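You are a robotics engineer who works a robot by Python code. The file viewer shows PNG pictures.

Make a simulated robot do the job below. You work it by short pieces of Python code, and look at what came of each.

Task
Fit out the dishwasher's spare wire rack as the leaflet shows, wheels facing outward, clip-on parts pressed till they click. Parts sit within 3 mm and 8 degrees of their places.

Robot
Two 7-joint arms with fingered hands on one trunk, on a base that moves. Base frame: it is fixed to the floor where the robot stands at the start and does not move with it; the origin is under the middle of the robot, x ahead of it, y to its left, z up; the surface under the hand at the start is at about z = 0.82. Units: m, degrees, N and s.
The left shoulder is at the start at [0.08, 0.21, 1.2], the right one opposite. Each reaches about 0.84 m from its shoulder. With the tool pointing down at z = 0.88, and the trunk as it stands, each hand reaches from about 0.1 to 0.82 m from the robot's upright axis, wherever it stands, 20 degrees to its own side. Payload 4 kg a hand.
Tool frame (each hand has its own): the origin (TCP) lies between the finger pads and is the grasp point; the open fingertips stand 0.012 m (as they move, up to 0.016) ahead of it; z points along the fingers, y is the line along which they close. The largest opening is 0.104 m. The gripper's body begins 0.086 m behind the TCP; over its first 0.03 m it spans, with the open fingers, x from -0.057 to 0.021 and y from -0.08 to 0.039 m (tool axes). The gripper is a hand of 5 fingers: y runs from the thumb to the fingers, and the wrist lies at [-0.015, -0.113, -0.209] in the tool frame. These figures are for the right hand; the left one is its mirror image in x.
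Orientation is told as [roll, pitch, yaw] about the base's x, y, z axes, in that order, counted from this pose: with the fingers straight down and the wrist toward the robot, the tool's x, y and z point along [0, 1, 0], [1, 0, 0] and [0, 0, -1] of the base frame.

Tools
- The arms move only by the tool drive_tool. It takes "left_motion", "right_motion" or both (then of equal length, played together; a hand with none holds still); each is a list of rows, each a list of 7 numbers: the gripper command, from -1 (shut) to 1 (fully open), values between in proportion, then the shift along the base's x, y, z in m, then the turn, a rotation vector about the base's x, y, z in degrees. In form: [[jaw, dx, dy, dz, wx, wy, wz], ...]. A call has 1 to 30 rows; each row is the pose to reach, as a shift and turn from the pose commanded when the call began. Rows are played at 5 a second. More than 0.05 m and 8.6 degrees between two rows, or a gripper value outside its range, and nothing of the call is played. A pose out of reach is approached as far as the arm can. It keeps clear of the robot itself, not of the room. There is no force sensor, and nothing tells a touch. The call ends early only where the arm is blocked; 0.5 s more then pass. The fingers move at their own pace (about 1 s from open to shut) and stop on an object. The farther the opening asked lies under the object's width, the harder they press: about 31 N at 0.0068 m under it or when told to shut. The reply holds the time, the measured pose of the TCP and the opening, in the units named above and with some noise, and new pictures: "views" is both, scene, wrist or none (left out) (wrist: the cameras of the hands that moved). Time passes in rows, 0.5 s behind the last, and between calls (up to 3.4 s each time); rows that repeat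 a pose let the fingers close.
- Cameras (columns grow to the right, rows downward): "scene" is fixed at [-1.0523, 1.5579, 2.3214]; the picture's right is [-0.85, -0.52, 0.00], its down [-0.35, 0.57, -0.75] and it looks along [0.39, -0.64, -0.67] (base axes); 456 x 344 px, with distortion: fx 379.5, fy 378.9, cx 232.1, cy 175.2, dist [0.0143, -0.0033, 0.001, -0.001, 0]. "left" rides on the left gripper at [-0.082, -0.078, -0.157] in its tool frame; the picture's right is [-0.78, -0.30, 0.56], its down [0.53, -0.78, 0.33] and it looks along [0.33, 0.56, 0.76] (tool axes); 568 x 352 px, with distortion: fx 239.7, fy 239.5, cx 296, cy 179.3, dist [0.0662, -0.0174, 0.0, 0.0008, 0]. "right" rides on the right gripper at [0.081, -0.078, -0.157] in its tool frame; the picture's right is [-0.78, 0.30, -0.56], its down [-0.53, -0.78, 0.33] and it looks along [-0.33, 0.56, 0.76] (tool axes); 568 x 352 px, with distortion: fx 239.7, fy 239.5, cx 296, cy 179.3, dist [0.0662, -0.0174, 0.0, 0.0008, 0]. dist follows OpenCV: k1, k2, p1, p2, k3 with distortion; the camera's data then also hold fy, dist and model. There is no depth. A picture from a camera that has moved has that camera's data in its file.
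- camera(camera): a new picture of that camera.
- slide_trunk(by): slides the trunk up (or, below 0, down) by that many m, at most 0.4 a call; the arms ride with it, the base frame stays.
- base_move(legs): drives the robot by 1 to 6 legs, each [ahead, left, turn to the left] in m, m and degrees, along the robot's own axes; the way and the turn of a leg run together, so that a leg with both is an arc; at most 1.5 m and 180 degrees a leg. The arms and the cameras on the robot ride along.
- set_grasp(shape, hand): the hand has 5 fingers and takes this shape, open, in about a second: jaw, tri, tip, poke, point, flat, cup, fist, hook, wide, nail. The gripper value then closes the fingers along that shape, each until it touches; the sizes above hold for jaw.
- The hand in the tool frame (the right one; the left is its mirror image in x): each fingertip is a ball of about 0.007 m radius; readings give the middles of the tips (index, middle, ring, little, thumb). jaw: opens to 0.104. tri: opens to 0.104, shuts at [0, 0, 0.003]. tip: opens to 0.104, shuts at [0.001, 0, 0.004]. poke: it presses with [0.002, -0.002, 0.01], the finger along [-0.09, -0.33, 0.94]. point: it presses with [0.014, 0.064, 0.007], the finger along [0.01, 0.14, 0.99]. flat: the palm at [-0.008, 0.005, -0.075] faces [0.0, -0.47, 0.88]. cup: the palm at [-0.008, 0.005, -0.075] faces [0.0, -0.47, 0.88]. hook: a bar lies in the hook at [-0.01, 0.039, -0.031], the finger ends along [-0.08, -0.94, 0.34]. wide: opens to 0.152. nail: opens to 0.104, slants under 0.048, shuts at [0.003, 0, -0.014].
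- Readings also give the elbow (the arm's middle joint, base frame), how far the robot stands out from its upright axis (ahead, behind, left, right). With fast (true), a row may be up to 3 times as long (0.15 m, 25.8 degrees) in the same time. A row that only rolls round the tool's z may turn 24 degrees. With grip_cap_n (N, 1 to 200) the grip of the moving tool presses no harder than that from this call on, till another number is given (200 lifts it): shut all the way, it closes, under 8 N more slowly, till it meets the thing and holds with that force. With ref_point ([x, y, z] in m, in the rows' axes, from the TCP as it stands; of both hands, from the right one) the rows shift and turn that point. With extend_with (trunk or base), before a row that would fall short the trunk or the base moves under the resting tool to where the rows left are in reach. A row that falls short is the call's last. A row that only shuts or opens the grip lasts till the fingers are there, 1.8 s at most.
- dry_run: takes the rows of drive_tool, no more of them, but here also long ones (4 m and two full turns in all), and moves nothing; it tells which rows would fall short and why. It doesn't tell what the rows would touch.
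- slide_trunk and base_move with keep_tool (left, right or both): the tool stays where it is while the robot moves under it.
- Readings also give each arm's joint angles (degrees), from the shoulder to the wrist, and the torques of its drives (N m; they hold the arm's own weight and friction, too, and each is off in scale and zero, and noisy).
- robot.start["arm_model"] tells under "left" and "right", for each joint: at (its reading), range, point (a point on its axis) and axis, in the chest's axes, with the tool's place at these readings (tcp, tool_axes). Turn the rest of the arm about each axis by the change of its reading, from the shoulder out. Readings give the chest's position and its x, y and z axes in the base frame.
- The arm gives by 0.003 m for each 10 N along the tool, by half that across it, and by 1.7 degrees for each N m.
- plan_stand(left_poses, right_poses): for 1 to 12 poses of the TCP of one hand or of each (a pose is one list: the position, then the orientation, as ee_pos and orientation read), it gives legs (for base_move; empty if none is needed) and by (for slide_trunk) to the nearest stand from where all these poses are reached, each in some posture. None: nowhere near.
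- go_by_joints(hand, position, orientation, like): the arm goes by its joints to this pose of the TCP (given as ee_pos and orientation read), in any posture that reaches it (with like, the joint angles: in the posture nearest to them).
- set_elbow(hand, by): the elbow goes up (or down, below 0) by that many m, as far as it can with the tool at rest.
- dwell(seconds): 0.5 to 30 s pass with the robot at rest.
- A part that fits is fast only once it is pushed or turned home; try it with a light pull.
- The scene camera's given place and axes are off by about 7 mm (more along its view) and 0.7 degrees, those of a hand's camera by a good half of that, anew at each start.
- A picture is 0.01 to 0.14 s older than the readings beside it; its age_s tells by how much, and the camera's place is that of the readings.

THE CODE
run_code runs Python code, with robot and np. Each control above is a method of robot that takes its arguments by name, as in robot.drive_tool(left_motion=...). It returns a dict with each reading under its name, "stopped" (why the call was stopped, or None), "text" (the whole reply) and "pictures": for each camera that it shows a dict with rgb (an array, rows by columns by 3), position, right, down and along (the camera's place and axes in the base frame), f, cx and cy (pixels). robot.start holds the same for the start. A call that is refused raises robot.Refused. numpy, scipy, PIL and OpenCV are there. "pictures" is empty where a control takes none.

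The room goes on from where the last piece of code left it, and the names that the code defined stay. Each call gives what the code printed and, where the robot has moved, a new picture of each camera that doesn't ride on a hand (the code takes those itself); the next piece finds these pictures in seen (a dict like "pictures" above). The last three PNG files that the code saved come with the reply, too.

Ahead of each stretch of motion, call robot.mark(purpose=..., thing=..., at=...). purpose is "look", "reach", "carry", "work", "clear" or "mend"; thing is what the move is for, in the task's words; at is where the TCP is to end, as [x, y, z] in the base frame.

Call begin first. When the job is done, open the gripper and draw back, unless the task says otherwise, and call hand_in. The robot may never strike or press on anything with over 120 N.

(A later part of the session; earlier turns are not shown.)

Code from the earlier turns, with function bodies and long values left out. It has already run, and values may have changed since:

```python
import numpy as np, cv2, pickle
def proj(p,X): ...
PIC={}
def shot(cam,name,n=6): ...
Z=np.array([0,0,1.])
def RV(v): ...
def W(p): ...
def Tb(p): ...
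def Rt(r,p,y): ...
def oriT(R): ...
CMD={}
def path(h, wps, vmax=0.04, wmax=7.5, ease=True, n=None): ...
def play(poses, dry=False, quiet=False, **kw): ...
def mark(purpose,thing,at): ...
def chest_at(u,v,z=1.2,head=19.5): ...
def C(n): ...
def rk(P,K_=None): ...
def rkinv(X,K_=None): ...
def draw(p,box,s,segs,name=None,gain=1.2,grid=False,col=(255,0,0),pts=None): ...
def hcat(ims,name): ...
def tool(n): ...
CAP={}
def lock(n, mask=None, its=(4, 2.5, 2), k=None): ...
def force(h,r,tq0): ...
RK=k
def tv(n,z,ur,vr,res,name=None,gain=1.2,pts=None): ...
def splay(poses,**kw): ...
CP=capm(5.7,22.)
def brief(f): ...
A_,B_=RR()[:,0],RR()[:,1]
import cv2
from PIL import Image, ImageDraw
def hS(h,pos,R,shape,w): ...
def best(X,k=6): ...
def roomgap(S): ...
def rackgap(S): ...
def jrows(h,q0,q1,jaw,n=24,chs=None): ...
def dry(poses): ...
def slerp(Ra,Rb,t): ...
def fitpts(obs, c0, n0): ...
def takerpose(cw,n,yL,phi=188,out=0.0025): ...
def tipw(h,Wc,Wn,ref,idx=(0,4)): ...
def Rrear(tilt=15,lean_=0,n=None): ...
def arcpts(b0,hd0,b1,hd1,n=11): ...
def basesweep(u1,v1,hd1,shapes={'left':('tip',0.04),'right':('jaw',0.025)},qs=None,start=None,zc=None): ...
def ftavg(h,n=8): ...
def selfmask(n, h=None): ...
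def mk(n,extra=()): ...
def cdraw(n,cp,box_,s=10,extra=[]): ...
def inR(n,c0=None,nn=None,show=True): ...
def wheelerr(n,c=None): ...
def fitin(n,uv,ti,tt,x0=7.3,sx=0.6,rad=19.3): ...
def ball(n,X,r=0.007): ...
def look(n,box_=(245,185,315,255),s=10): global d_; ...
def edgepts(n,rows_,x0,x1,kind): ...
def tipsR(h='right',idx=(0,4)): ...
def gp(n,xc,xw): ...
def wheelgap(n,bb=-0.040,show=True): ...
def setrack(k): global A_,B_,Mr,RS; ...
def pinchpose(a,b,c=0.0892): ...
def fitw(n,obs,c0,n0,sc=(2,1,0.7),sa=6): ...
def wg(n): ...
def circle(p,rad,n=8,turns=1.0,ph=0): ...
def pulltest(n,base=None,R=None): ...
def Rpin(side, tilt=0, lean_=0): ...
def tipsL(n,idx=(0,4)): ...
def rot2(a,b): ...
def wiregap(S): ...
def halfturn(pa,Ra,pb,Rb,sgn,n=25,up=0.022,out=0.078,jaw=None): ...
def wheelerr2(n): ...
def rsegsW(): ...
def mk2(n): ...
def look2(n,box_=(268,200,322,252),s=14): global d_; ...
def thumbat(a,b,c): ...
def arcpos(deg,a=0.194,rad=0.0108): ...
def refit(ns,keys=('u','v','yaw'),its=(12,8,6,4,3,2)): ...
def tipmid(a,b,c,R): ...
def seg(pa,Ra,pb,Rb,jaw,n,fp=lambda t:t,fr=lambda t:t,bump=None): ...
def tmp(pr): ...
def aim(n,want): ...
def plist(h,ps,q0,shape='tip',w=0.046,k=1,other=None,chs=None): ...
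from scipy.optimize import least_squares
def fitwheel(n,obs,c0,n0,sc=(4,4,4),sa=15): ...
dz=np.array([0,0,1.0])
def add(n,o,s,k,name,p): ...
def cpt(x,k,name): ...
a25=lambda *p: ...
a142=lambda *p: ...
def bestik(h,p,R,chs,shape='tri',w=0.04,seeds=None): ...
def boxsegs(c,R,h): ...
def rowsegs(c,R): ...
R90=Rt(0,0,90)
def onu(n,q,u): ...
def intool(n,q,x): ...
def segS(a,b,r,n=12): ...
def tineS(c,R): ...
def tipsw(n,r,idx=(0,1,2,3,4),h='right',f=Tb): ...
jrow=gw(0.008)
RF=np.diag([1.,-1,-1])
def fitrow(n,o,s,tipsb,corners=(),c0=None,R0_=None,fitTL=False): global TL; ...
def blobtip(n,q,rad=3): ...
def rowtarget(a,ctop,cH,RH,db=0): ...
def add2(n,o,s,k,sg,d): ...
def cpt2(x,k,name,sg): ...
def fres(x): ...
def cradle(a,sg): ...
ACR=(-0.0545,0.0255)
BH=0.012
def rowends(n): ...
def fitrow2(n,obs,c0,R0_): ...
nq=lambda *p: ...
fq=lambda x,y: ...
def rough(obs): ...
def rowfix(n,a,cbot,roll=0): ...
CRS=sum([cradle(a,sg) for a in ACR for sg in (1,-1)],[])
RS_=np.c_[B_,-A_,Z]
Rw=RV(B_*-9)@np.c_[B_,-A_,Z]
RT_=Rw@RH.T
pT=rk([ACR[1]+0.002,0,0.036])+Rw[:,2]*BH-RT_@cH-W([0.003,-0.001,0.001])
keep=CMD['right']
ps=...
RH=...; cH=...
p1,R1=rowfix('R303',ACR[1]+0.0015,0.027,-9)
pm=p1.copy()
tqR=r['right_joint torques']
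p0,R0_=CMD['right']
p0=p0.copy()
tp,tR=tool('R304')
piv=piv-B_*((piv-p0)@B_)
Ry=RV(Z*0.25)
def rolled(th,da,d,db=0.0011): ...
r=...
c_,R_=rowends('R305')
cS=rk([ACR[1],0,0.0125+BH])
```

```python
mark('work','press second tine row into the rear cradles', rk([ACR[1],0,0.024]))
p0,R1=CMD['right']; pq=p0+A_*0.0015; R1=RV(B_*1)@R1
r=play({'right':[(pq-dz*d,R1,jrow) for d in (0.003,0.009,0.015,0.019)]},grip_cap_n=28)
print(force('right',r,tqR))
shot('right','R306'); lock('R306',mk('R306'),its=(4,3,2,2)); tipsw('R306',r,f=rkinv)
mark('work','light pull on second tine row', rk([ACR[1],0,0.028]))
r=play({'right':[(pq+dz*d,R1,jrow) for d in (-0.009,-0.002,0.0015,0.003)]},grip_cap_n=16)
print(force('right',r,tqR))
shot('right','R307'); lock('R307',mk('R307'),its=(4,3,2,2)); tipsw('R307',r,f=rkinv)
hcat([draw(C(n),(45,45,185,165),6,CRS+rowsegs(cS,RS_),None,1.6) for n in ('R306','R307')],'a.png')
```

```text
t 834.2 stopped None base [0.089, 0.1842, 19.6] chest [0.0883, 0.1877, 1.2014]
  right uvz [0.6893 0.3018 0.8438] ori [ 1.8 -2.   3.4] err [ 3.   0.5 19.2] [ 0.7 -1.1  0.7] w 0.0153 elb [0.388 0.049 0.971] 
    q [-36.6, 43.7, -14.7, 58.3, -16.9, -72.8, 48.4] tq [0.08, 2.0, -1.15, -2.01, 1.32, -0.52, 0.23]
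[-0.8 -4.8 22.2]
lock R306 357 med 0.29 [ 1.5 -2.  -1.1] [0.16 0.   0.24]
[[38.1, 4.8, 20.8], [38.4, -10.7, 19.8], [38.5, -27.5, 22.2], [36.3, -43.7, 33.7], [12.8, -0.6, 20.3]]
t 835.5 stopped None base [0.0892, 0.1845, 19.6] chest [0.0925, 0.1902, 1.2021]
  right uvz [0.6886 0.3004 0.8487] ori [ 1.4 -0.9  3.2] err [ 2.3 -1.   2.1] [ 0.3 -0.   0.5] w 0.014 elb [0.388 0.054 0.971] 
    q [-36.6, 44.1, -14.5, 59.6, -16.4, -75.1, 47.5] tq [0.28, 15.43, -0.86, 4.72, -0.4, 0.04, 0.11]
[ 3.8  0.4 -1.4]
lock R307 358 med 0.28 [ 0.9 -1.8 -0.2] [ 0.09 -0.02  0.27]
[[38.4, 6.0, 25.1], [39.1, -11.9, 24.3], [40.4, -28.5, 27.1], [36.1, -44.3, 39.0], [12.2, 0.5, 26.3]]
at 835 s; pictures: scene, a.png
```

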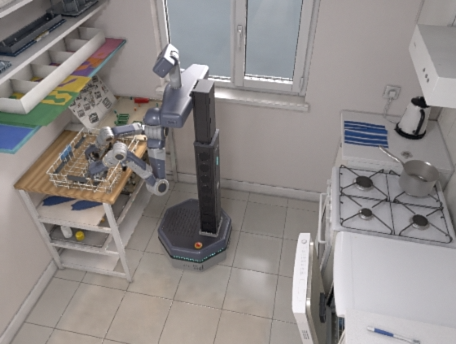

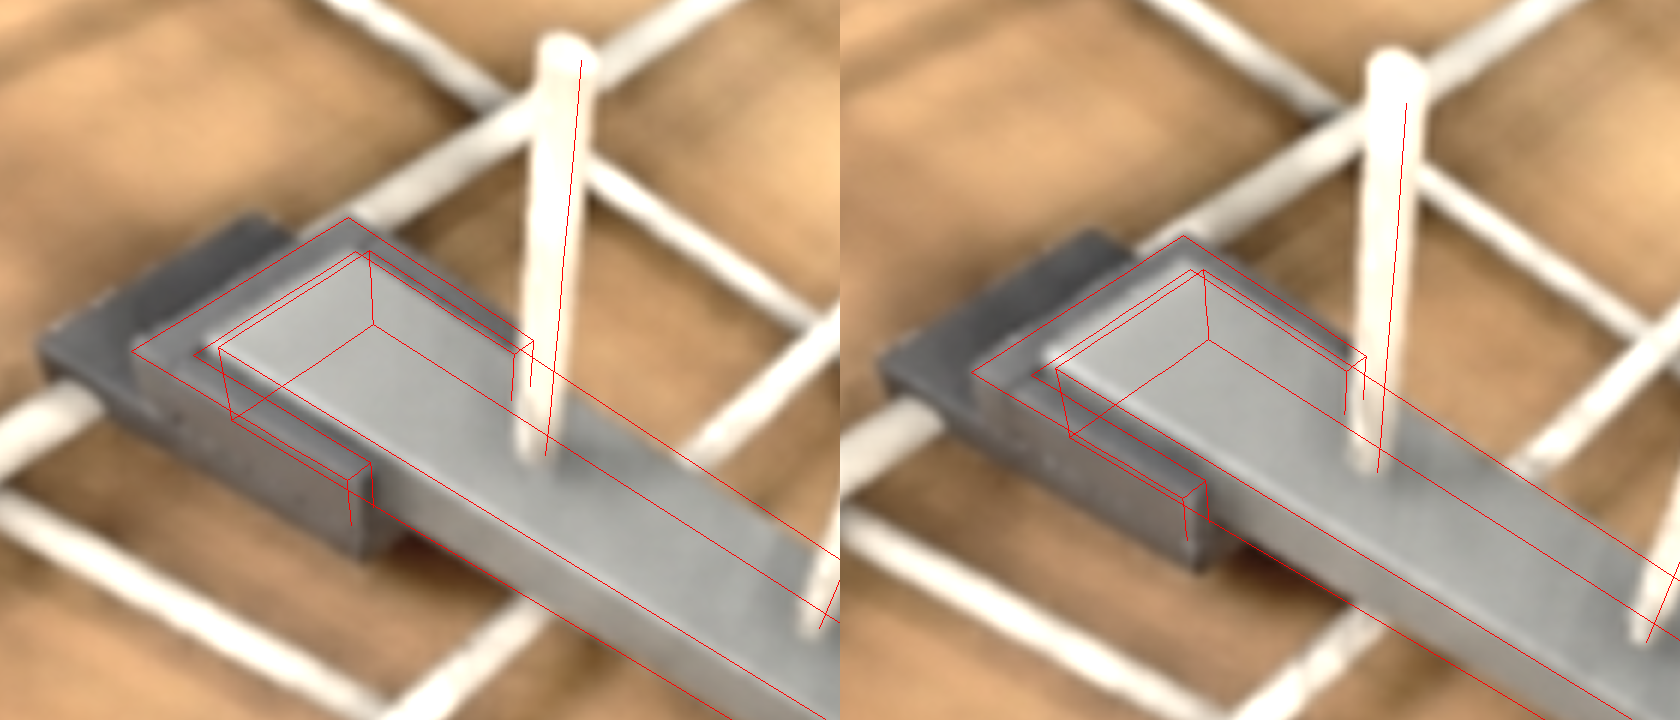

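```python
print({k:np.round(v,4) for k,v in CAP.items()}); print(CP if not callable(CP) else brief(CP))
for k,v in CAP.items():
    print(k,[(float(d),n,q) for d,n,q in best(W([v[0],v[1],0.835]),7)])
```

```text
{'o1': array([492.8575,  -5.5565, 822.5028,   5.9769,  22.4768]), 'o2': array([736.323 ,   7.0889, 823.2837,   5.1004,  23.3538]), 'o3': array([ 690.3837, -319.3045,  824.069 ,    5.2918,   23.4165]), 'o4': array([ 683.216 , -376.6529,  824.0963,    5.8314,   22.1943]), 't1': array([ 534.2857, -242.3829,  821.4281,    6.2681,   22.0193]), 't2': array([ 815.2845, -258.4759,  826.0041,    5.6356,   22.5214]), 't3': array([ 781.4428, -458.91  ,  822.0692,    6.2331,   22.8875]), 't4': array([ 558.9136, -412.1335,  822.1244,    5.1564,   17.8633])}
[array([[ 0.0057    ,  0.        ,  0.0006    ],
       [ 0.00550578,  0.00147527,  0.0006    ],
       [ 0.00493634,  0.00285   ,  0.0006    ],
       [ 0.00403051,  0.00403051,  0.0006    ],
       [ 0.00285   ,  0.00493634,  0.0006    ],
       [ 0.00147527,  0.00550578,  0.0006    ],
       [ 0.        ,  0.0057    ,  0.0006    ],
       [-0.00147527,  0.00550578,  0.0006    ],
       [-0.00285   ,  0.00493634,  0.0006    ],
       [-0.00403051,  0.00403051,  0.0006    ],
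       [-0.00493634,  0.00285   ,  0.0006    ],
       [-0.00550578,  0.00147527,  0.0006    ],
       [-0.0057    ,  0.        ,  0.0006    ],
       [-0.00550578, -0.00147527,  0.0006    ],
       [-0.00493634, -0.00285   ,  0.0006    ],
       [-0.00403051, -0.00403051,  0.0006    ],
       [-0.00285   , -0.00493634,  0.0006    ],
       [-0.00147527, -0.00550578,  0.0006    ],
       [-0.        , -0.0057    ,  0.0006    ],
       [ 0.00147527, -0.00550578,  0.0006    ],
       [ 0.00285   , -0.00493634,  0.0006    ],
       [ 0.00403051, -0.00403051,  0.0006    ],
       [ 0.00493634, -0.00285   ,  0.0006    ],
       [ 0.00550578, -0.00147527,  0.0006    ],
       [ 0.0057    ,  0.        ,  0.0208    ],
       [ 0.00550578,  0.00147527,  0.0208    ],
       [ 0.00493634,  0.00285   ,  0.0208    ],
       [ 0.00403051,  0.00403051,  0.0208    ],
       [ 0.00285   ,  0.00493634,  0.0208    ],
       [ 0.00147527,  0.00550578,  0.0208    ],
       [ 0.        ,  0.0057    ,  0.0208    ],
       [-0.00147527,  0.00550578,  0.0208    ],
       [-0.00285   ,  0.00493634,  0.0208    ],
       [-0.00403051,  0.00403051,  0.0208    ],
       [-0.00493634,  0.00285   ,  0.0208    ],
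       [-0.00550578,  0.00147527,  0.0208    ],
       [-0.0057    ,  0.        ,  0.0208    ],
       [-0.00550578, -0.00147527,  0.0208    ],
       [-0.00493634, -0.00285   ,  0.0208    ],
       [-0.00403051, -0.00403051,  0.0208    ],
       [-0.00285   , -0.00493634,  0.0208    ],
       [-0.00147527, -0.00550578,  0.0208    ],
       [-0.        , -0.0057    ,  0.0208    ],
       [ 0.00147527, -0.00550578,  0.0208    ],
       [ 0.00285   , -0.00493634,  0.0208    ],
       [ 0.00403051, -0.00403051,  0.0208    ],
       [ 0.00493634, -0.00285   ,  0.0208    ],
       [ 0.00550578, -0.00147527,  0.0208    ],
       [ 0.0045    ,  0.        ,  0.022     ],
       [ 0.00434667,  0.00116469,  0.022     ],
       [ 0.00389711,  0.00225   ,  0.022     ],
       [ 0.00318198,  0.00318198,  0.022     ],
       [ 0.00225   ,  0.00389711,  0.022     ],
       [ 0.00116469,  0.00434667,  0.022     ],
       [ 0.        ,  0.0045    ,  0.022     ],
       [-0.00116469,  0.00434667,  0.022     ],
       [-0.00225   ,  0.00389711,  0.022     ],
       [-0.00318198,  0.00318198,  0.022     ],
       [-0.00389711,  0.00225   ,  0.022     ],
       [-0.00434667,  0.00116469,  0.022     ],
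       [-0.0045    ,  0.        ,  0.022     ],
       [-0.00434667, -0.00116469,  0.022     ],
       [-0.00389711, -0.00225   ,  0.022     ],
       [-0.00318198, -0.00318198,  0.022     ],
       [-0.00225   , -0.00389711,  0.022     ],
       [-0.00116469, -0.00434667,  0.022     ],
       [-0.        , -0.0045    ,  0.022     ],
       [ 0.00116469, -0.00434667,  0.022     ],
       [ 0.00225   , -0.00389711,  0.022     ],
       [ 0.00318198, -0.00318198,  0.022     ],
       [ 0.00389711, -0.00225   ,  0.022     ],
       [ 0.00434667, -0.00116469,  0.022     ],
       [ 0.0051    ,  0.        ,  0.        ],
       [ 0.00492622,  0.00131998,  0.        ],
       [ 0.00441673,  0.00255   ,  0.        ],
       [ 0.00360624,  0.00360624,  0.        ],
       [ 0.00255   ,  0.00441673,  0.        ],
       [ 0.00131998,  0.00492622,  0.        ],
       [ 0.        ,  0.0051    ,  0.        ],
       [-0.00131998,  0.00492622,  0.        ],
       [-0.00255   ,  0.00441673,  0.        ],
       [-0.00360624,  0.00360624,  0.        ],
       [-0.00441673,  0.00255   ,  0.        ],
       [-0.00492622,  0.00131998,  0.        ],
       [-0.0051    ,  0.        ,  0.        ],
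       [-0.00492622, -0.00131998,  0.        ],
       [-0.00441673, -0.00255   ,  0.        ],
       [-0.00360624, -0.00360624,  0.        ],
       [-0.00255   , -0.00441673,  0.        ],
       [-0.00131998, -0.00492622,  0.        ],
       [-0.        , -0.0051    ,  0.        ],
       [ 0.00131998, -0.00492622,  0.        ],
       [ 0.00255   , -0.00441673,  0.        ],
       [ 0.00360624, -0.00360624,  0.        ],
       [ 0.00441673, -0.00255   ,  0.        ],
       [ 0.00492622, -0.00131998,  0.        ]])]
o1 [(492.143, 'L3', [287, 29]), (492.153, 'L2', [287, 19]), (492.153, 'R150_19', [365, 11]), (492.153, 'R150_30', [364, 10]), (492.156, 'R149', [364, 10]), (492.156, 'R150_12', [364, 10]), (492.24, 'L32', [277, 21])]
o2 [(735.615, 'L3', [281, 30]), (735.621, 'L2', [281, 19]), (735.703, 'L32', [273, 26]), (735.815, 'R44', [437, 20]), (735.945, 'R47', [265, 112]), (735.953, 'R178', [358, 67]), (735.953, 'R179', [358, 67])]
o3 [(759.906, 'L3', [419, 17]), (759.98, 'R252', [549, 12]), (759.983, 'R253', [550, 13]), (759.983, 'R254', [550, 13]), (759.984, 'R242', [548, 12]), (759.985, 'R241', [548, 13]), (760.062, 'R44', [525, 138])]
o4 [(779.433, 'L3', [445, 15]), (779.579, 'R44', [542, 159]), (779.59, 'R31', [545, 18]), (779.59, 'R32', [544, 18]), (779.59, 'R33', [544, 18]), (779.591, 'R30', [544, 18]), (779.657, 'R143', [511, 89])]
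t1 [(585.952, 'L3', [416, 18]), (586.025, 'R254', [549, 10]), (586.027, 'R241', [547, 10]), (586.108, 'R44', [524, 136]), (586.148, 'R143', [495, 67]), (586.148, 'R144', [497, 69]), (586.148, 'R145', [497, 69])]
t2 [(854.52, 'L3', [376, 22]), (854.581, 'L2', [377, 12]), (854.669, 'L164', [32, 280]), (854.67, 'R143', [472, 34]), (854.67, 'R144', [474, 36]), (854.67, 'R145', [474, 36]), (854.67, 'R147', [474, 36])]
t3 [(905.507, 'L3', [456, 14]), (905.649, 'R44', [548, 167]), (905.662, 'R31', [550, 27]), (905.662, 'R32', [549, 27]), (905.662, 'R33', [549, 27]), (905.663, 'R30', [550, 27]), (905.741, 'L26', [104, 316])]
t4 [(693.99, 'L26', [143, 289]), (694.01, 'R143', [540, 126]), (694.01, 'R144', [542, 129]), (694.01, 'R145', [542, 128]), (694.01, 'R146', [542, 128]), (694.01, 'R147', [542, 128]), (694.014, 'L30', [95, 332])]
at 835 s; pictures: none, as the robot has not moved
```

```python
CAPP={k:W([v[0]/1000,v[1]/1000,0.8245]) for k,v in CAP.items()}
def tiles(items,name,size=300,cols=6,gain=1.3):
    im=Image.new('RGB',(size*min(cols,len(items)),size*((len(items)+cols-1)//cols)))
    for i,(n,X_,rad,lab) in enumerate(items):
        p=C(n); q=np.ravel(proj(p,X_)); h=int(np.ceil(rad*240/((X_-p['position'])@p['along'])))
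        bx=(int(q[0])-h,int(q[1])-h,int(q[0])+h,int(q[1])+h)
        a=Image.fromarray(np.clip(PIC[n]['rgb']*gain,0,255).astype(np.uint8)).crop(bx).resize((size,size),Image.LANCZOS)
        ImageDraw.Draw(a).text((2,2),n+' '+lab,fill=(255,0,0)); im.paste(a,(size*(i%cols),size*(i//cols)))
    im.save(name)
it=[]
for k in ('o1','o2','o3','o4'):
    b=best(CAPP[k]+dz*0.011,12); it+=[(n,CAPP[k]+dz*0.011,0.035,k) for d,n,q in b[::2]]
tiles(it,'a.png',260)
it=[]
for k in ('t1','t2','t3','t4'):
    b=best(CAPP[k]+dz*0.011,12); it+=[(n,CAPP[k]+dz*0.011,0.045,k) for d,n,q in b[::2]]
tiles(it,'b.png',260)
```

```text
at 835 s; pictures: a.png, b.png
```

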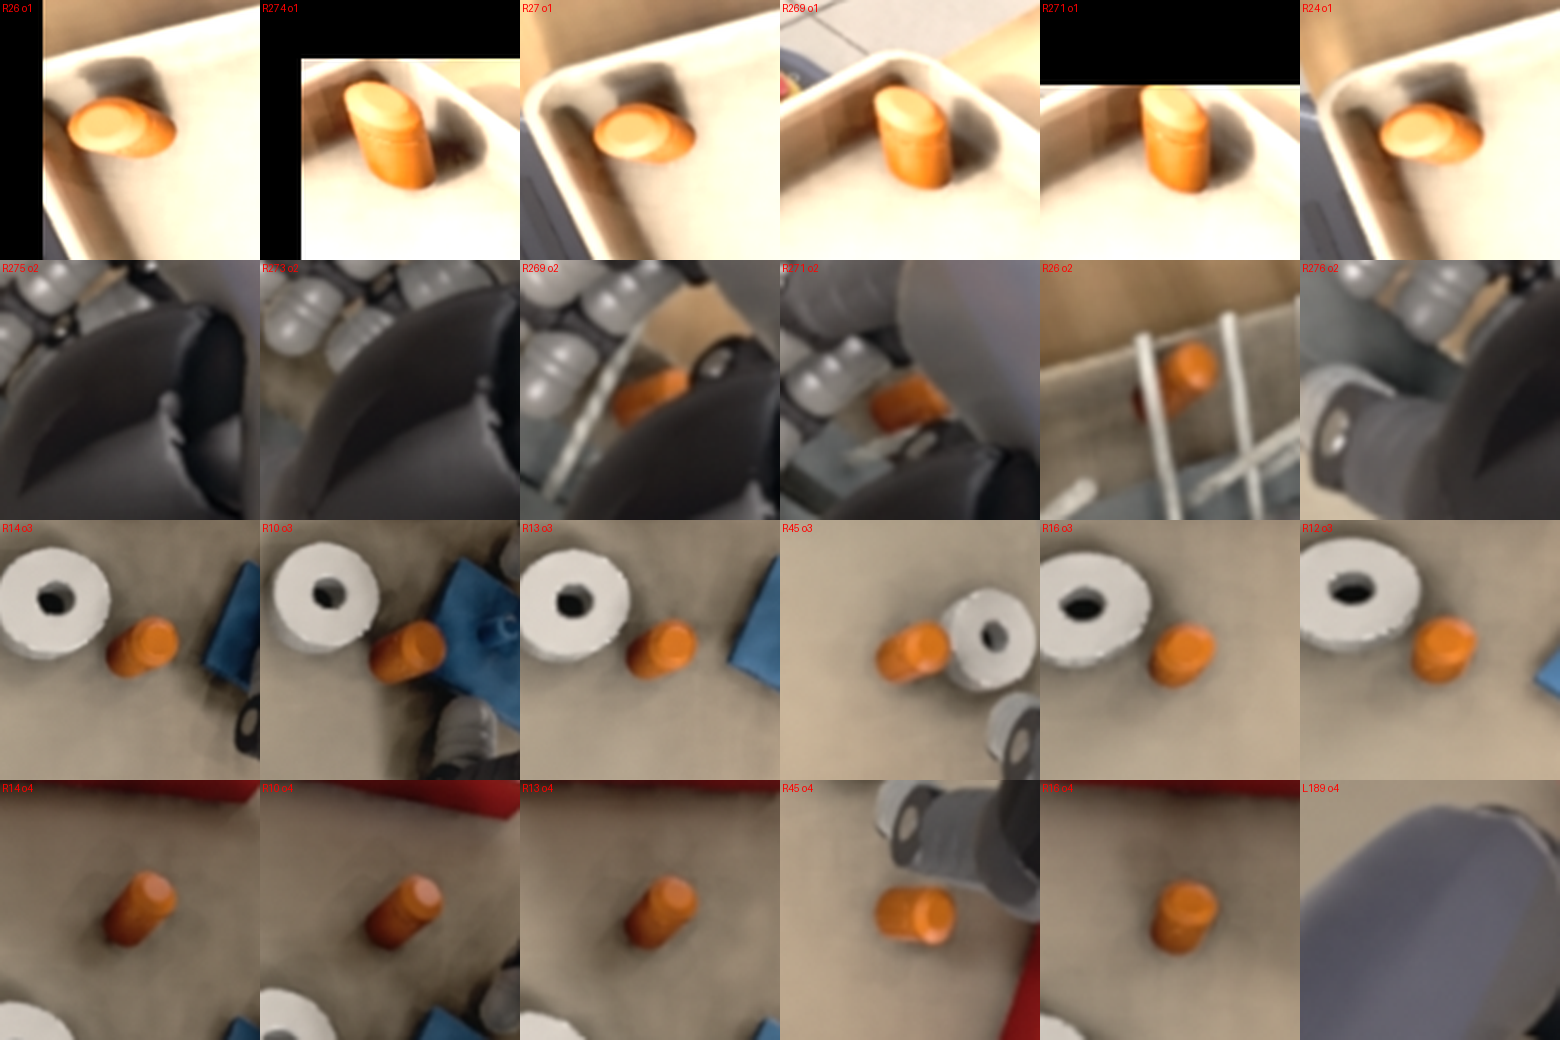

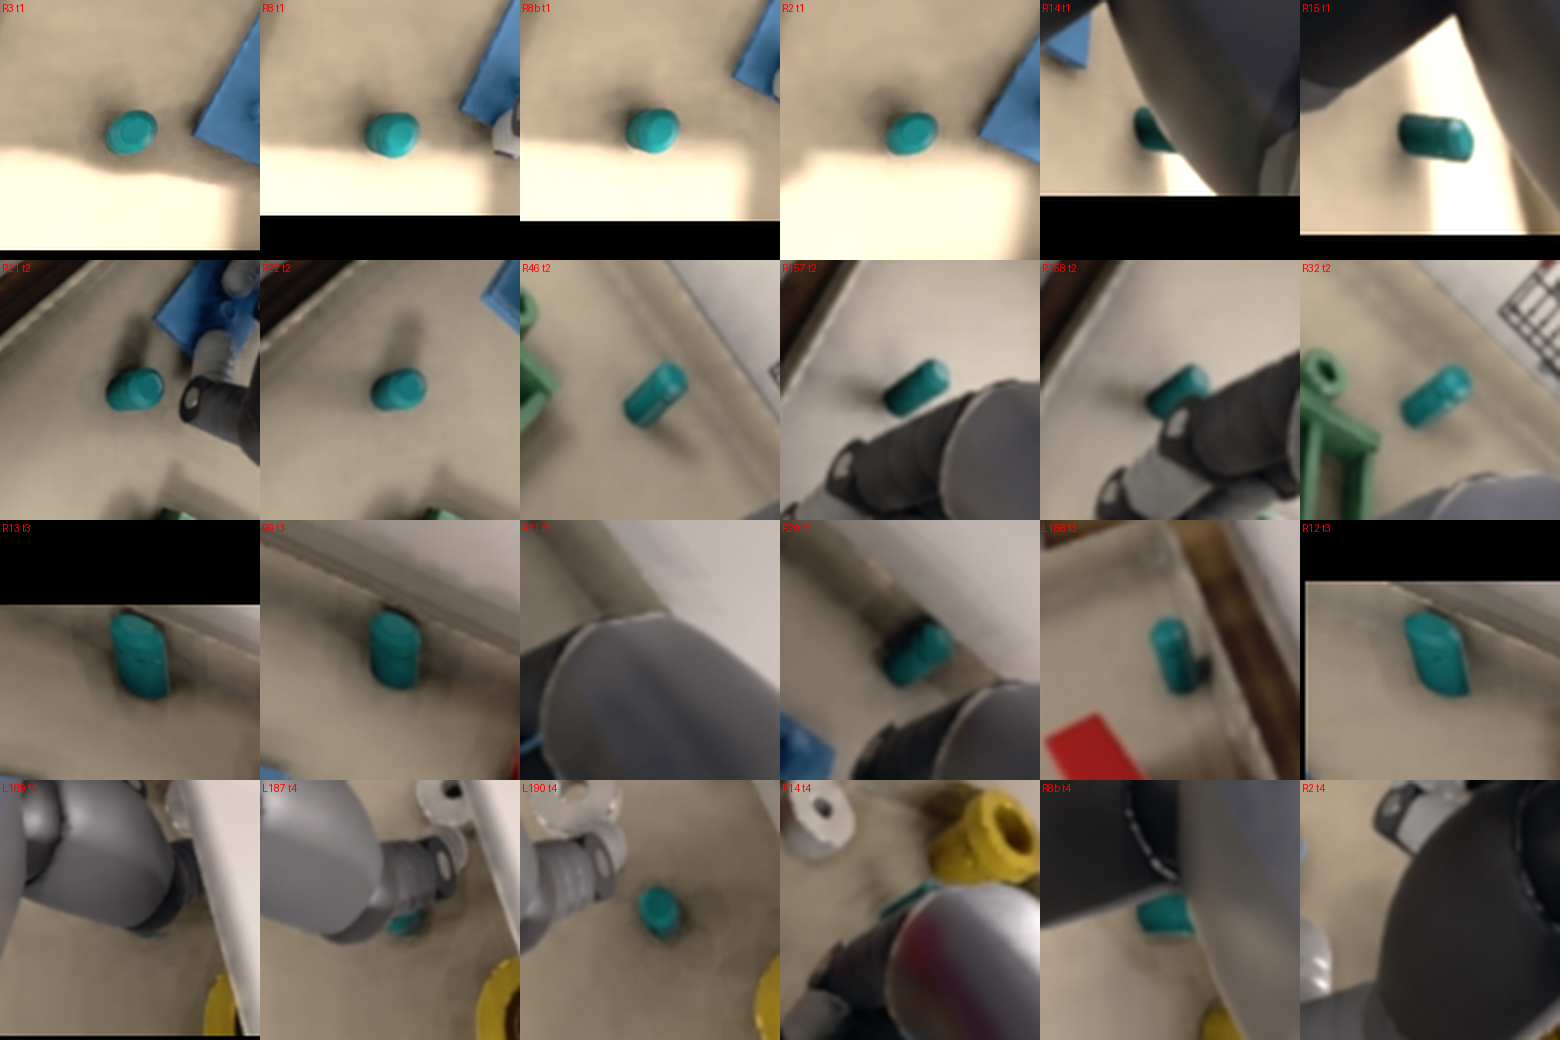

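```python
hcat([tv(n,0.845,(0.455,0.77),(-0.04,0.045),0.0003,None,1.1) for n in ('R268','R272','R277','R301','R26','R142')],'a.png')
print([(n,Tb(C(n)['position']).round(3)) for n in ('R268','R272','R277','R301','R26','R142')])
```

```text
[('R268', array([ 0.621, -0.088,  1.113])), ('R272', array([ 0.598, -0.111,  1.07 ])), ('R277', array([0.582, 0.08 , 1.133])), ('R301', array([ 0.601, -0.145,  1.016])), ('R26', array([ 0.536, -0.053,  1.023])), ('R142', array([0.687, 0.112, 1.13 ]))]
at 835 s; pictures: a.png
```

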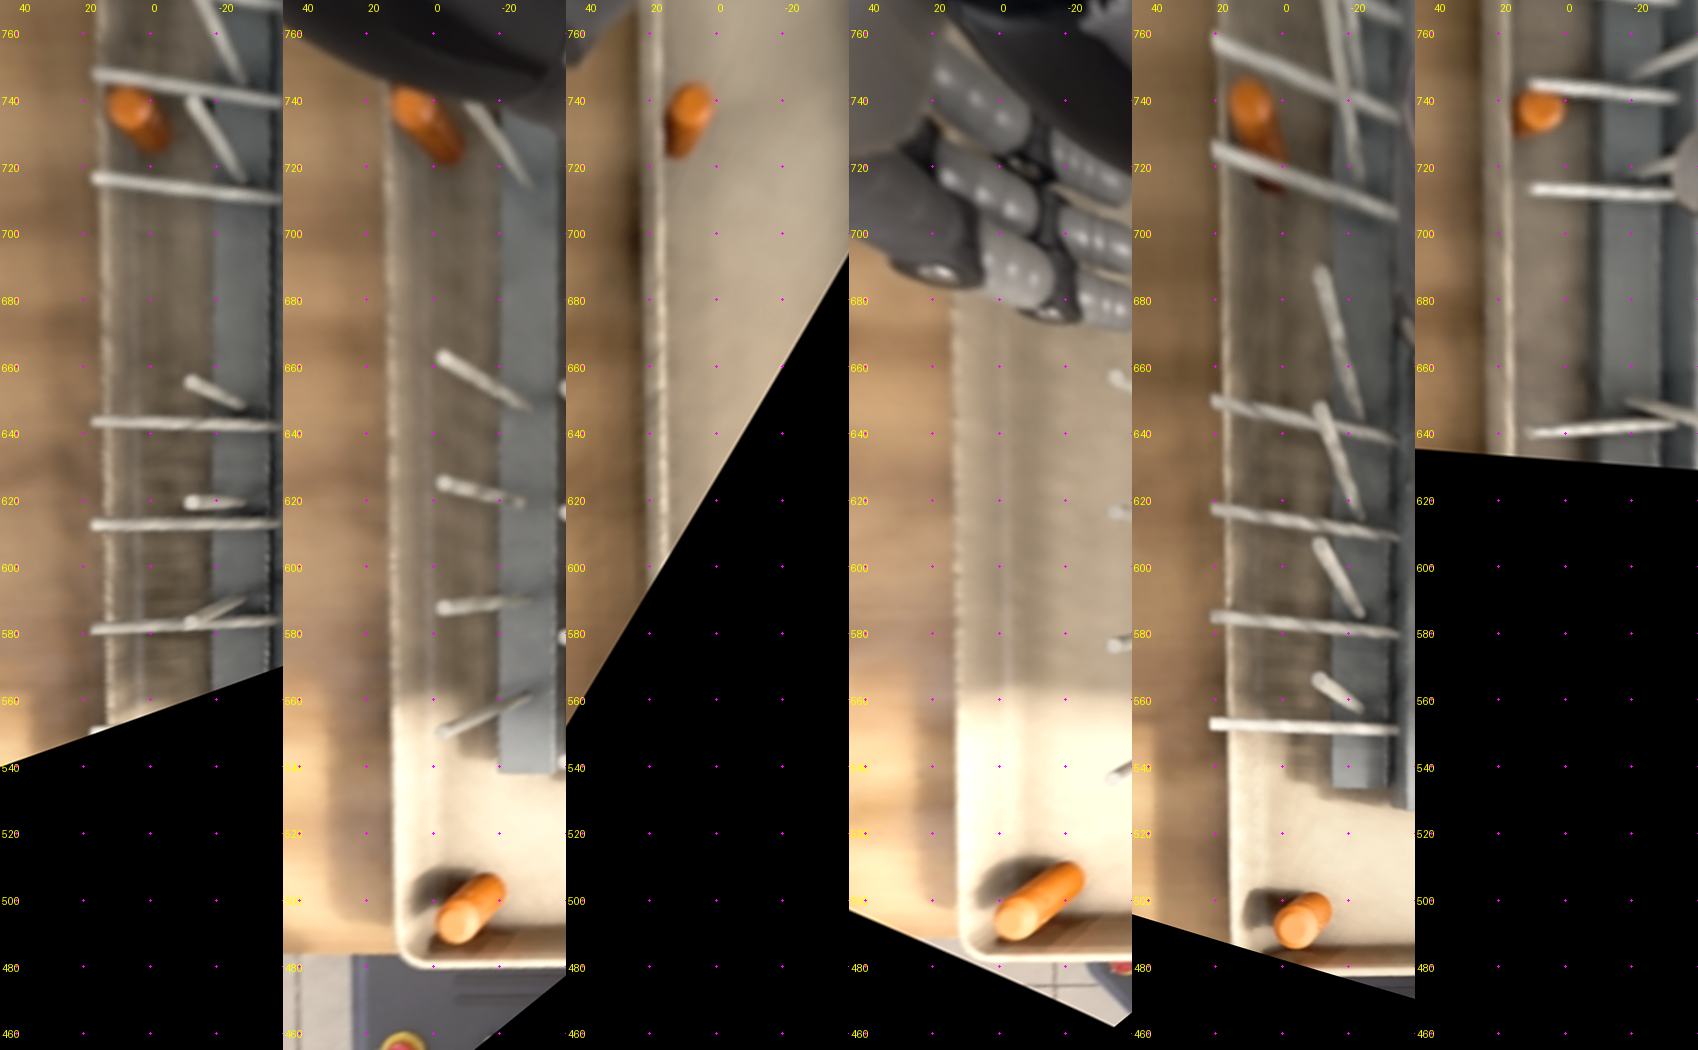

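```python
from scipy.ndimage import map_coordinates
CAPR,CAPH=0.0057,0.022
def chroma(c,kind):
    s=c.sum(-1)+1e-6
    return {'o':(c[...,0]-c[...,2])/s,'t':(c[...,1]-c[...,0])/s,'y':(np.minimum(c[...,0],c[...,1])-c[...,2])/s,'r':(c[...,0]-c[...,1])/s,'g':(c[...,1]-c[...,0])/s}[kind]
CTH={'o':(0.36,0.33),'t':(0.17,0.08),'y':(0.27,0.22),'r':(0.3,0.2),'g':(0.07,0.03)}
def hullpts(p,P,step=1.2):
    uv=np.array(proj(p,P)); h=cv2.convexHull(uv.astype(np.float32),returnPoints=False).ravel(); o=[]; cen=uv[h].mean(0); acc=0
    for i,j in zip(h,np.roll(h,-1)):
        d=uv[j]-uv[i]; L=np.linalg.norm(d)
        if L<1e-6: continue
        nn=np.array([d[1],-d[0]])/L
        if nn@(uv[i]-cen)<0: nn=-nn
        while acc<L:
            o.append((i,j,acc/L,nn,uv[i]+d*acc/L)); acc+=step
        acc-=L
    return o
def occl(n,shape=None,w=None):
    "fingers near the part as spheres in the world"
    ft_=PIC[n].get('ft')
    if ft_ is None: return np.zeros((0,4))
    tp,tR=tool(n); h=PIC[n]['cam']; wd=ft_[0,1]-ft_[4,1]-0.014
    S=hS(h,tp,tR,PIC[n].get('shape','tip'),max(wd,0)); return S[:20]
def silfit(ns,solid,pose,sd,kind,its=(4,3,2,2),verbose=True):
    "pose(x)->(pos,R); x in units of sd"
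    x=np.zeros(len(sd)); sd=np.array(sd,float)
    for sr in its:
        M=[]
        for n in ns:
            p=C(n); img=PIC[n]['rgb'].astype(float); pos,R=pose(x); P=pos+solid@R.T; S=occl(n)
            for i,j,t,nn,q in hullpts(p,P):
                X_=P[i]*(1-t)+P[j]*t; d=X_-p['position']; L=np.linalg.norm(d); d/=L
                if len(S):
                    v=S[:,:3]-p['position']; al=v@d
                    if np.any((al<L+0.002)&(np.linalg.norm(v-np.outer(al,d),axis=1)<S[:,3]+0.0012)): continue
                ss=np.arange(-sr-2,sr+2.01,0.25); uv=q+np.outer(ss,nn)
                if uv.min()<0 or uv[:,0].max()>567 or uv[:,1].max()>351: continue
                col=np.stack([map_coordinates(img[...,k],[uv[:,1],uv[:,0]],order=1) for k in range(3)],1)
                ch=chroma(col,kind); ins=np.where(ch[:-6]>CTH[kind][0])[0]
                if not len(ins): continue
                g=ch[:-4]-ch[4:]; k0=np.argmax(g[4:-4])+6
                ci,co=col[max(k0-8,0)],col[min(k0+8,len(ss)-1)]
                if chroma(ci,kind)<CTH[kind][0] or chroma(co,kind)>CTH[kind][1]: continue
                lo=max(k0-8,0); a=chroma(col[lo:k0+9],kind)*col[lo:k0+9].sum(1); a=(a-a[-1])/(a[0]-a[-1]+1e-9)
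                kk=np.where((a[:-1]>=0.5)&(a[1:]<0.5))[0]
                if not len(kk): continue
                kk=kk[0]; s0=ss[lo+kk]+0.25*(a[kk]-0.5)/(a[kk]-a[kk+1])
                M.append((n,solid[i]*(1-t)+solid[j]*t,nn,q+nn*s0))
        if len(M)<8: print('few points',len(M)); return pose(x),M
        G={n:[m for m in M if m[0]==n] for n in ns}; Cs={n:C(n) for n in ns}
        def f(y):
            pos,R=pose(y[:-1]); o=[]
            for n,ms in G.items():
                if ms: o.append((((np.array(proj(Cs[n],pos+np.array([m[1] for m in ms])@R.T)).reshape(-1,2)-np.array([m[3] for m in ms]))*np.array([m[2] for m in ms])).sum(1)+y[-1])/0.6)
            return np.r_[np.concatenate(o),y[:-1]/sd,y[-1]/0.3]
        s=least_squares(f,np.r_[x,0],loss='soft_l1',diff_step=None,x_scale=1.0,jac=lambda y:np.array([(f(y+0.02*e)-f(y-0.02*e))/0.04 for e in np.eye(len(y))]).T); x=s.x[:-1]
    if verbose: print('fit',x.round(1),'bias',s.x[-1].round(2),'n',len(M),'med',(np.median(np.abs(s.fun[:len(M)]))*0.6).round(2))
    return pose(x),M
def sildraw(n,solid,pos,R,M=(),rad=24,s=14,gain=1.3,segs=(),cen=None):
    p=C(n); P=pos+solid@R.T; q=np.array(proj(p,P)).mean(0) if cen is None else np.array(cen); bx=(int(q[0])-rad,int(q[1])-rad,int(q[0])+rad,int(q[1])+rad)
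    im=draw(p,bx,s,list(segs),None,gain); d=ImageDraw.Draw(im); tr=lambda q:tuple((np.array(q)-bx[:2]+0.5)*s)
    hp=[tr(h[4]) for h in hullpts(p,P,0.5)]; d.line(hp+hp[:1],fill=(0,0,255))
    for m in M:
        if m[0]==n: x_,y_=tr(m[3]); d.ellipse([x_-1.5,y_-1.5,x_+1.5,y_+1.5],fill=(255,255,255))
    return im
CAPS=CP[0]
def fitcap_tray(k,ns,sd=(8,8,0.7),its=(6,4,3,2)):
    c0=CAPP[k].copy()
    (pos,R),M=silfit(ns,CAPS,lambda x:(c0+W(x/1000),np.eye(3)),sd,k[0],its); print(k,(Tb(pos)*1000).round(1))
    return pos,[sildraw(n,CAPS,pos,R,M,s=9) for n in ns]
p_,i1=fitcap_tray('o1',['R272','R301'],(8,8,3)); p2_,i2=fitcap_tray('o2',['R268','R277'],(8,8,3))
hcat(i1+i2,'a.png')
```

```text
fit [ 5.2 -4.7  6.5] bias 0.21 n 87 med 0.58
o1 [498.1 -10.2 831. ]
fit [ 2.3 -0.6 -0.7] bias 0.02 n 64 med 0.34
o2 [738.6   6.5 823.8]
at 835 s; pictures: a.png
```

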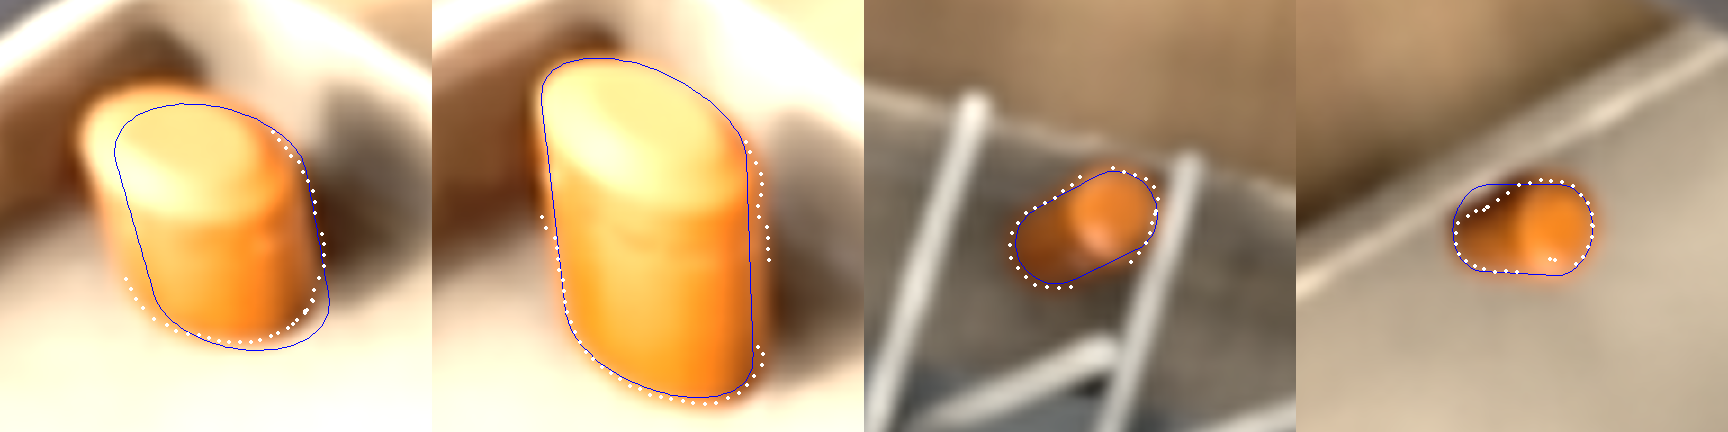

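```python
CTH['o']=(0.18,0.45); DCH={'o':0.08,'t':0.1,'y':0.08,'r':0.12,'g':0.05}
def silfit(ns,solid,pose,sd,kind,its=(4,3,2,2),verbose=True):
    x=np.zeros(len(sd)); sd=np.array(sd,float)
    for sr in its:
        M=[]
        for n in ns:
            p=C(n); img=PIC[n]['rgb'].astype(float); pos,R=pose(x); P=pos+solid@R.T; S=occl(n)
            for i,j,t,nn,q in hullpts(p,P):
                X_=P[i]*(1-t)+P[j]*t; d=X_-p['position']; L=np.linalg.norm(d); d/=L
                if len(S):
                    v=S[:,:3]-p['position']; al=v@d
                    if np.any((al<L+0.002)&(np.linalg.norm(v-np.outer(al,d),axis=1)<S[:,3]+0.0012)): continue
                ss=np.arange(-sr-2.5,sr+2.51,0.25); uv=q+np.outer(ss,nn)
                if uv.min()<0 or uv[:,0].max()>567 or uv[:,1].max()>351: continue
                col=np.stack([map_coordinates(img[...,k],[uv[:,1],uv[:,0]],order=1) for k in range(3)],1)
                ch=chroma(col,kind); g=ch[:-8]-ch[8:]; k0=np.argmax(g[6:-6])+10
                ci,co=col[k0-10],col[k0+10]
                if chroma(ci,kind)<CTH[kind][0] or chroma(co,kind)>CTH[kind][1] or chroma(ci,kind)-chroma(co,kind)<DCH[kind]: continue
                seg_=col[k0-10:k0+11]; e=ci-co; a=(seg_-co)@e/(e@e)
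                kk=np.where((a[:-1]>=0.5)&(a[1:]<0.5))[0]
                if not len(kk): continue
                kk=kk[np.argmin(np.abs(kk-10))]; s0=ss[k0-10+kk]+0.25*(a[kk]-0.5)/(a[kk]-a[kk+1])
                M.append((n,solid[i]*(1-t)+solid[j]*t,nn,q+nn*s0))
        if len(M)<8: print('few points',len(M)); return pose(x),M
        G={n:[m for m in M if m[0]==n] for n in ns}; Cs={n:C(n) for n in ns}
        G={n:(np.array([m[1] for m in ms]),np.array([m[2] for m in ms]),np.array([m[3] for m in ms])) for n,ms in G.items() if ms}
        def f(y):
            pos,R=pose(y[:-1]); o=[(((np.array(proj(Cs[n],pos+a@R.T)).reshape(-1,2)-q)*nn).sum(1)+y[-1])/0.6 for n,(a,nn,q) in G.items()]
            return np.r_[np.concatenate(o),y[:-1]/sd,y[-1]/0.3]
        s=least_squares(f,np.r_[x,0],loss='soft_l1',jac=lambda y:np.array([(f(y+0.02*e)-f(y-0.02*e))/0.04 for e in np.eye(len(y))]).T); x=s.x[:-1]
    if verbose: print('fit',x.round(1),'bias',s.x[-1].round(2),'n',len(M),'med',(np.median(np.abs(s.fun[:len(M)]))*0.6).round(2))
    return pose(x),M
ims=[]
for k,n in (('o1','R272'),('o1','R301'),('o2','R268'),('t2','R46')):
    p_,i1=fitcap_tray(k,[n],(8,8,0.05)); ims+=i1
hcat(ims,'a.png')
AT=RK['at']; print(RK['u'],RK['v'],RK['yaw'])
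for zc in (1.2,1.29):
    chs=chest_at(0.145,0.15,zc,19.5); print('trunk',zc)
    for k,ys in (('o1',(72,)),('o2',(0,)),('o3',(-30,0)),('o4',(-30,0))):
        for y in ys: print('  ',k,y,*bestik('right',CAPP[k]+dz*0.021,Rt(0,0,y),chs,shape='tip',w=0.02))
    for b in (0.16,0.08,-0.04,-0.12):
        for hz in (0.075,0.13):
            print('  place',b,hz,*bestik('right',rk([AT,b,hz]),Rt(0,0,45),chs,shape='tip',w=0.02))
```

```text
fit [ 0.9 -2.   0. ] bias 0.96 n 45 med 0.26
o1 [493.8  -7.5 824.5]
fit [1.9 0.2 0. ] bias 1.01 n 64 med 0.13
o1 [494.7  -5.4 824.5]
fit [ 2.  -1.3  0. ] bias 0.52 n 37 med 0.22
o2 [738.3   5.8 824.5]
fit [ 0.7 -1.1  0. ] bias 0.58 n 45 med 0.11
t2 [ 816.  -259.5  824.5]
0.6657742749750143 0.3003416222360779 1.668062169514098
trunk 1.2
   o1 72 jm 6 ([14.0, 4.0, -1.0, 114.0, 39.0, -109.0, -69.0], np.float64(0.003), 0.154, 0.121, 0.298)
   o2 0 jm 41 ([-6.0, 30.0, -2.0, 81.0, -4.0, -74.0, 8.0], np.float64(0.001), 0.065, 0.07, 0.189)
   o3 -30 jm 43 ([23.0, 33.0, 12.0, 77.0, -4.0, -72.0, -5.0], np.float64(0.001), 0.167, 0.077, 0.11)
   o3 0 jm 37 ([31.0, 38.0, 11.0, 69.0, 17.0, -78.0, -41.0], np.float64(0.003), 0.189, 0.084, 0.104)
   o4 -30 jm 45 ([30.0, 38.0, 13.0, 69.0, -1.0, -70.0, -13.0], np.float64(0.001), 0.185, 0.083, 0.066)
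   o4 0 jm 38 ([36.0, 44.0, 14.0, 59.0, 17.0, -77.0, -49.0], np.float64(0.002), 0.208, 0.096, 0.064)
  place 0.16 0.075 jm 41 ([-56.0, 49.0, -9.0, 60.0, -4.0, -74.0, 19.0], np.float64(0.003), 0.076, 0.135, 0.281)
  place 0.16 0.13 jm 34 ([-56.0, 54.0, -9.0, 62.0, -4.0, -81.0, 18.0], np.float64(0.002), 0.088, 0.144, 0.258)
  place 0.08 0.075 jm 34 ([-42.0, 39.0, -20.0, 80.0, 2.0, -81.0, 17.0], np.float64(0.002), 0.057, 0.103, 0.279)
  place 0.08 0.13 jm 26 ([-42.0, 45.0, -20.0, 82.0, 5.0, -89.0, 17.0], np.float64(0.003), 0.056, 0.105, 0.256)
  place -0.04 0.075 jm 28 ([-26.0, 24.0, -21.0, 101.0, 7.0, -87.0, 5.0], np.float64(0.001), 0.061, 0.107, 0.275)
  place -0.04 0.13 jm 18 ([-28.0, 32.0, -19.0, 104.0, 9.0, -97.0, 6.0], np.float64(0.002), 0.064, 0.092, 0.253)
  place -0.12 0.075 jm 24 ([-16.0, 16.0, -17.0, 111.0, 12.0, -91.0, -7.0], np.float64(0.002), 0.074, 0.121, 0.273)
  place -0.12 0.13 jm 13 ([-17.0, 26.0, -16.0, 114.0, 14.0, -102.0, -4.0], np.float64(0.002), 0.082, 0.102, 0.252)
trunk 1.29
   o1 72 jm 22 ([-11.0, -4.0, 23.0, 102.0, 38.0, -93.0, -80.0], np.float64(0.009), 0.167, 0.149, 0.298)
   o2 0 jm 57 ([-6.0, 25.0, -2.0, 70.0, -5.0, -58.0, 10.0], np.float64(0.001), 0.092, 0.129, 0.189)
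   o3 -30 jm 58 ([23.0, 28.0, 12.0, 66.0, -3.0, -57.0, -5.0], np.float64(0.001), 0.187, 0.134, 0.11)
   o3 0 jm 51 ([29.0, 34.0, 16.0, 58.0, 18.0, -64.0, -48.0], np.float64(0.003), 0.202, 0.142, 0.104)
   o4 -30 jm 56 ([31.0, 34.0, 13.0, 58.0, 1.0, -55.0, -14.0], np.float64(0.002), 0.206, 0.141, 0.066)
   o4 0 jm 45 ([37.0, 41.0, 14.0, 47.0, 21.0, -63.0, -56.0], np.float64(0.002), 0.236, 0.153, 0.064)
  place 0.16 0.075 jm 49 ([-53.0, 44.0, -16.0, 51.0, -3.0, -60.0, 24.0], np.float64(0.003), 0.111, 0.191, 0.281)
  place 0.16 0.13 jm 47 ([-56.0, 47.0, -9.0, 57.0, -5.0, -68.0, 20.0], np.float64(0.003), 0.136, 0.204, 0.258)
  place 0.08 0.075 jm 49 ([-42.0, 32.0, -21.0, 72.0, -0.0, -66.0, 18.0], np.float64(0.002), 0.099, 0.169, 0.279)
  place 0.08 0.13 jm 40 ([-46.0, 35.0, -14.0, 77.0, -1.0, -75.0, 15.0], np.float64(0.003), 0.116, 0.176, 0.256)
  place -0.04 0.075 jm 45 ([-25.0, 15.0, -22.0, 93.0, 4.0, -70.0, 3.0], np.float64(0.001), 0.099, 0.169, 0.275)
  place -0.04 0.13 jm 34 ([-26.0, 20.0, -21.0, 99.0, 6.0, -81.0, 4.0], np.float64(0.001), 0.118, 0.173, 0.253)
  place -0.12 0.075 jm 43 ([-15.0, 6.0, -16.0, 103.0, 10.0, -72.0, -13.0], np.float64(0.002), 0.105, 0.177, 0.273)
  place -0.12 0.13 jm 32 ([-16.0, 12.0, -17.0, 109.0, 11.0, -83.0, -10.0], np.float64(0.002), 0.134, 0.188, 0.252)
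at 835 s; pictures: a.png
```

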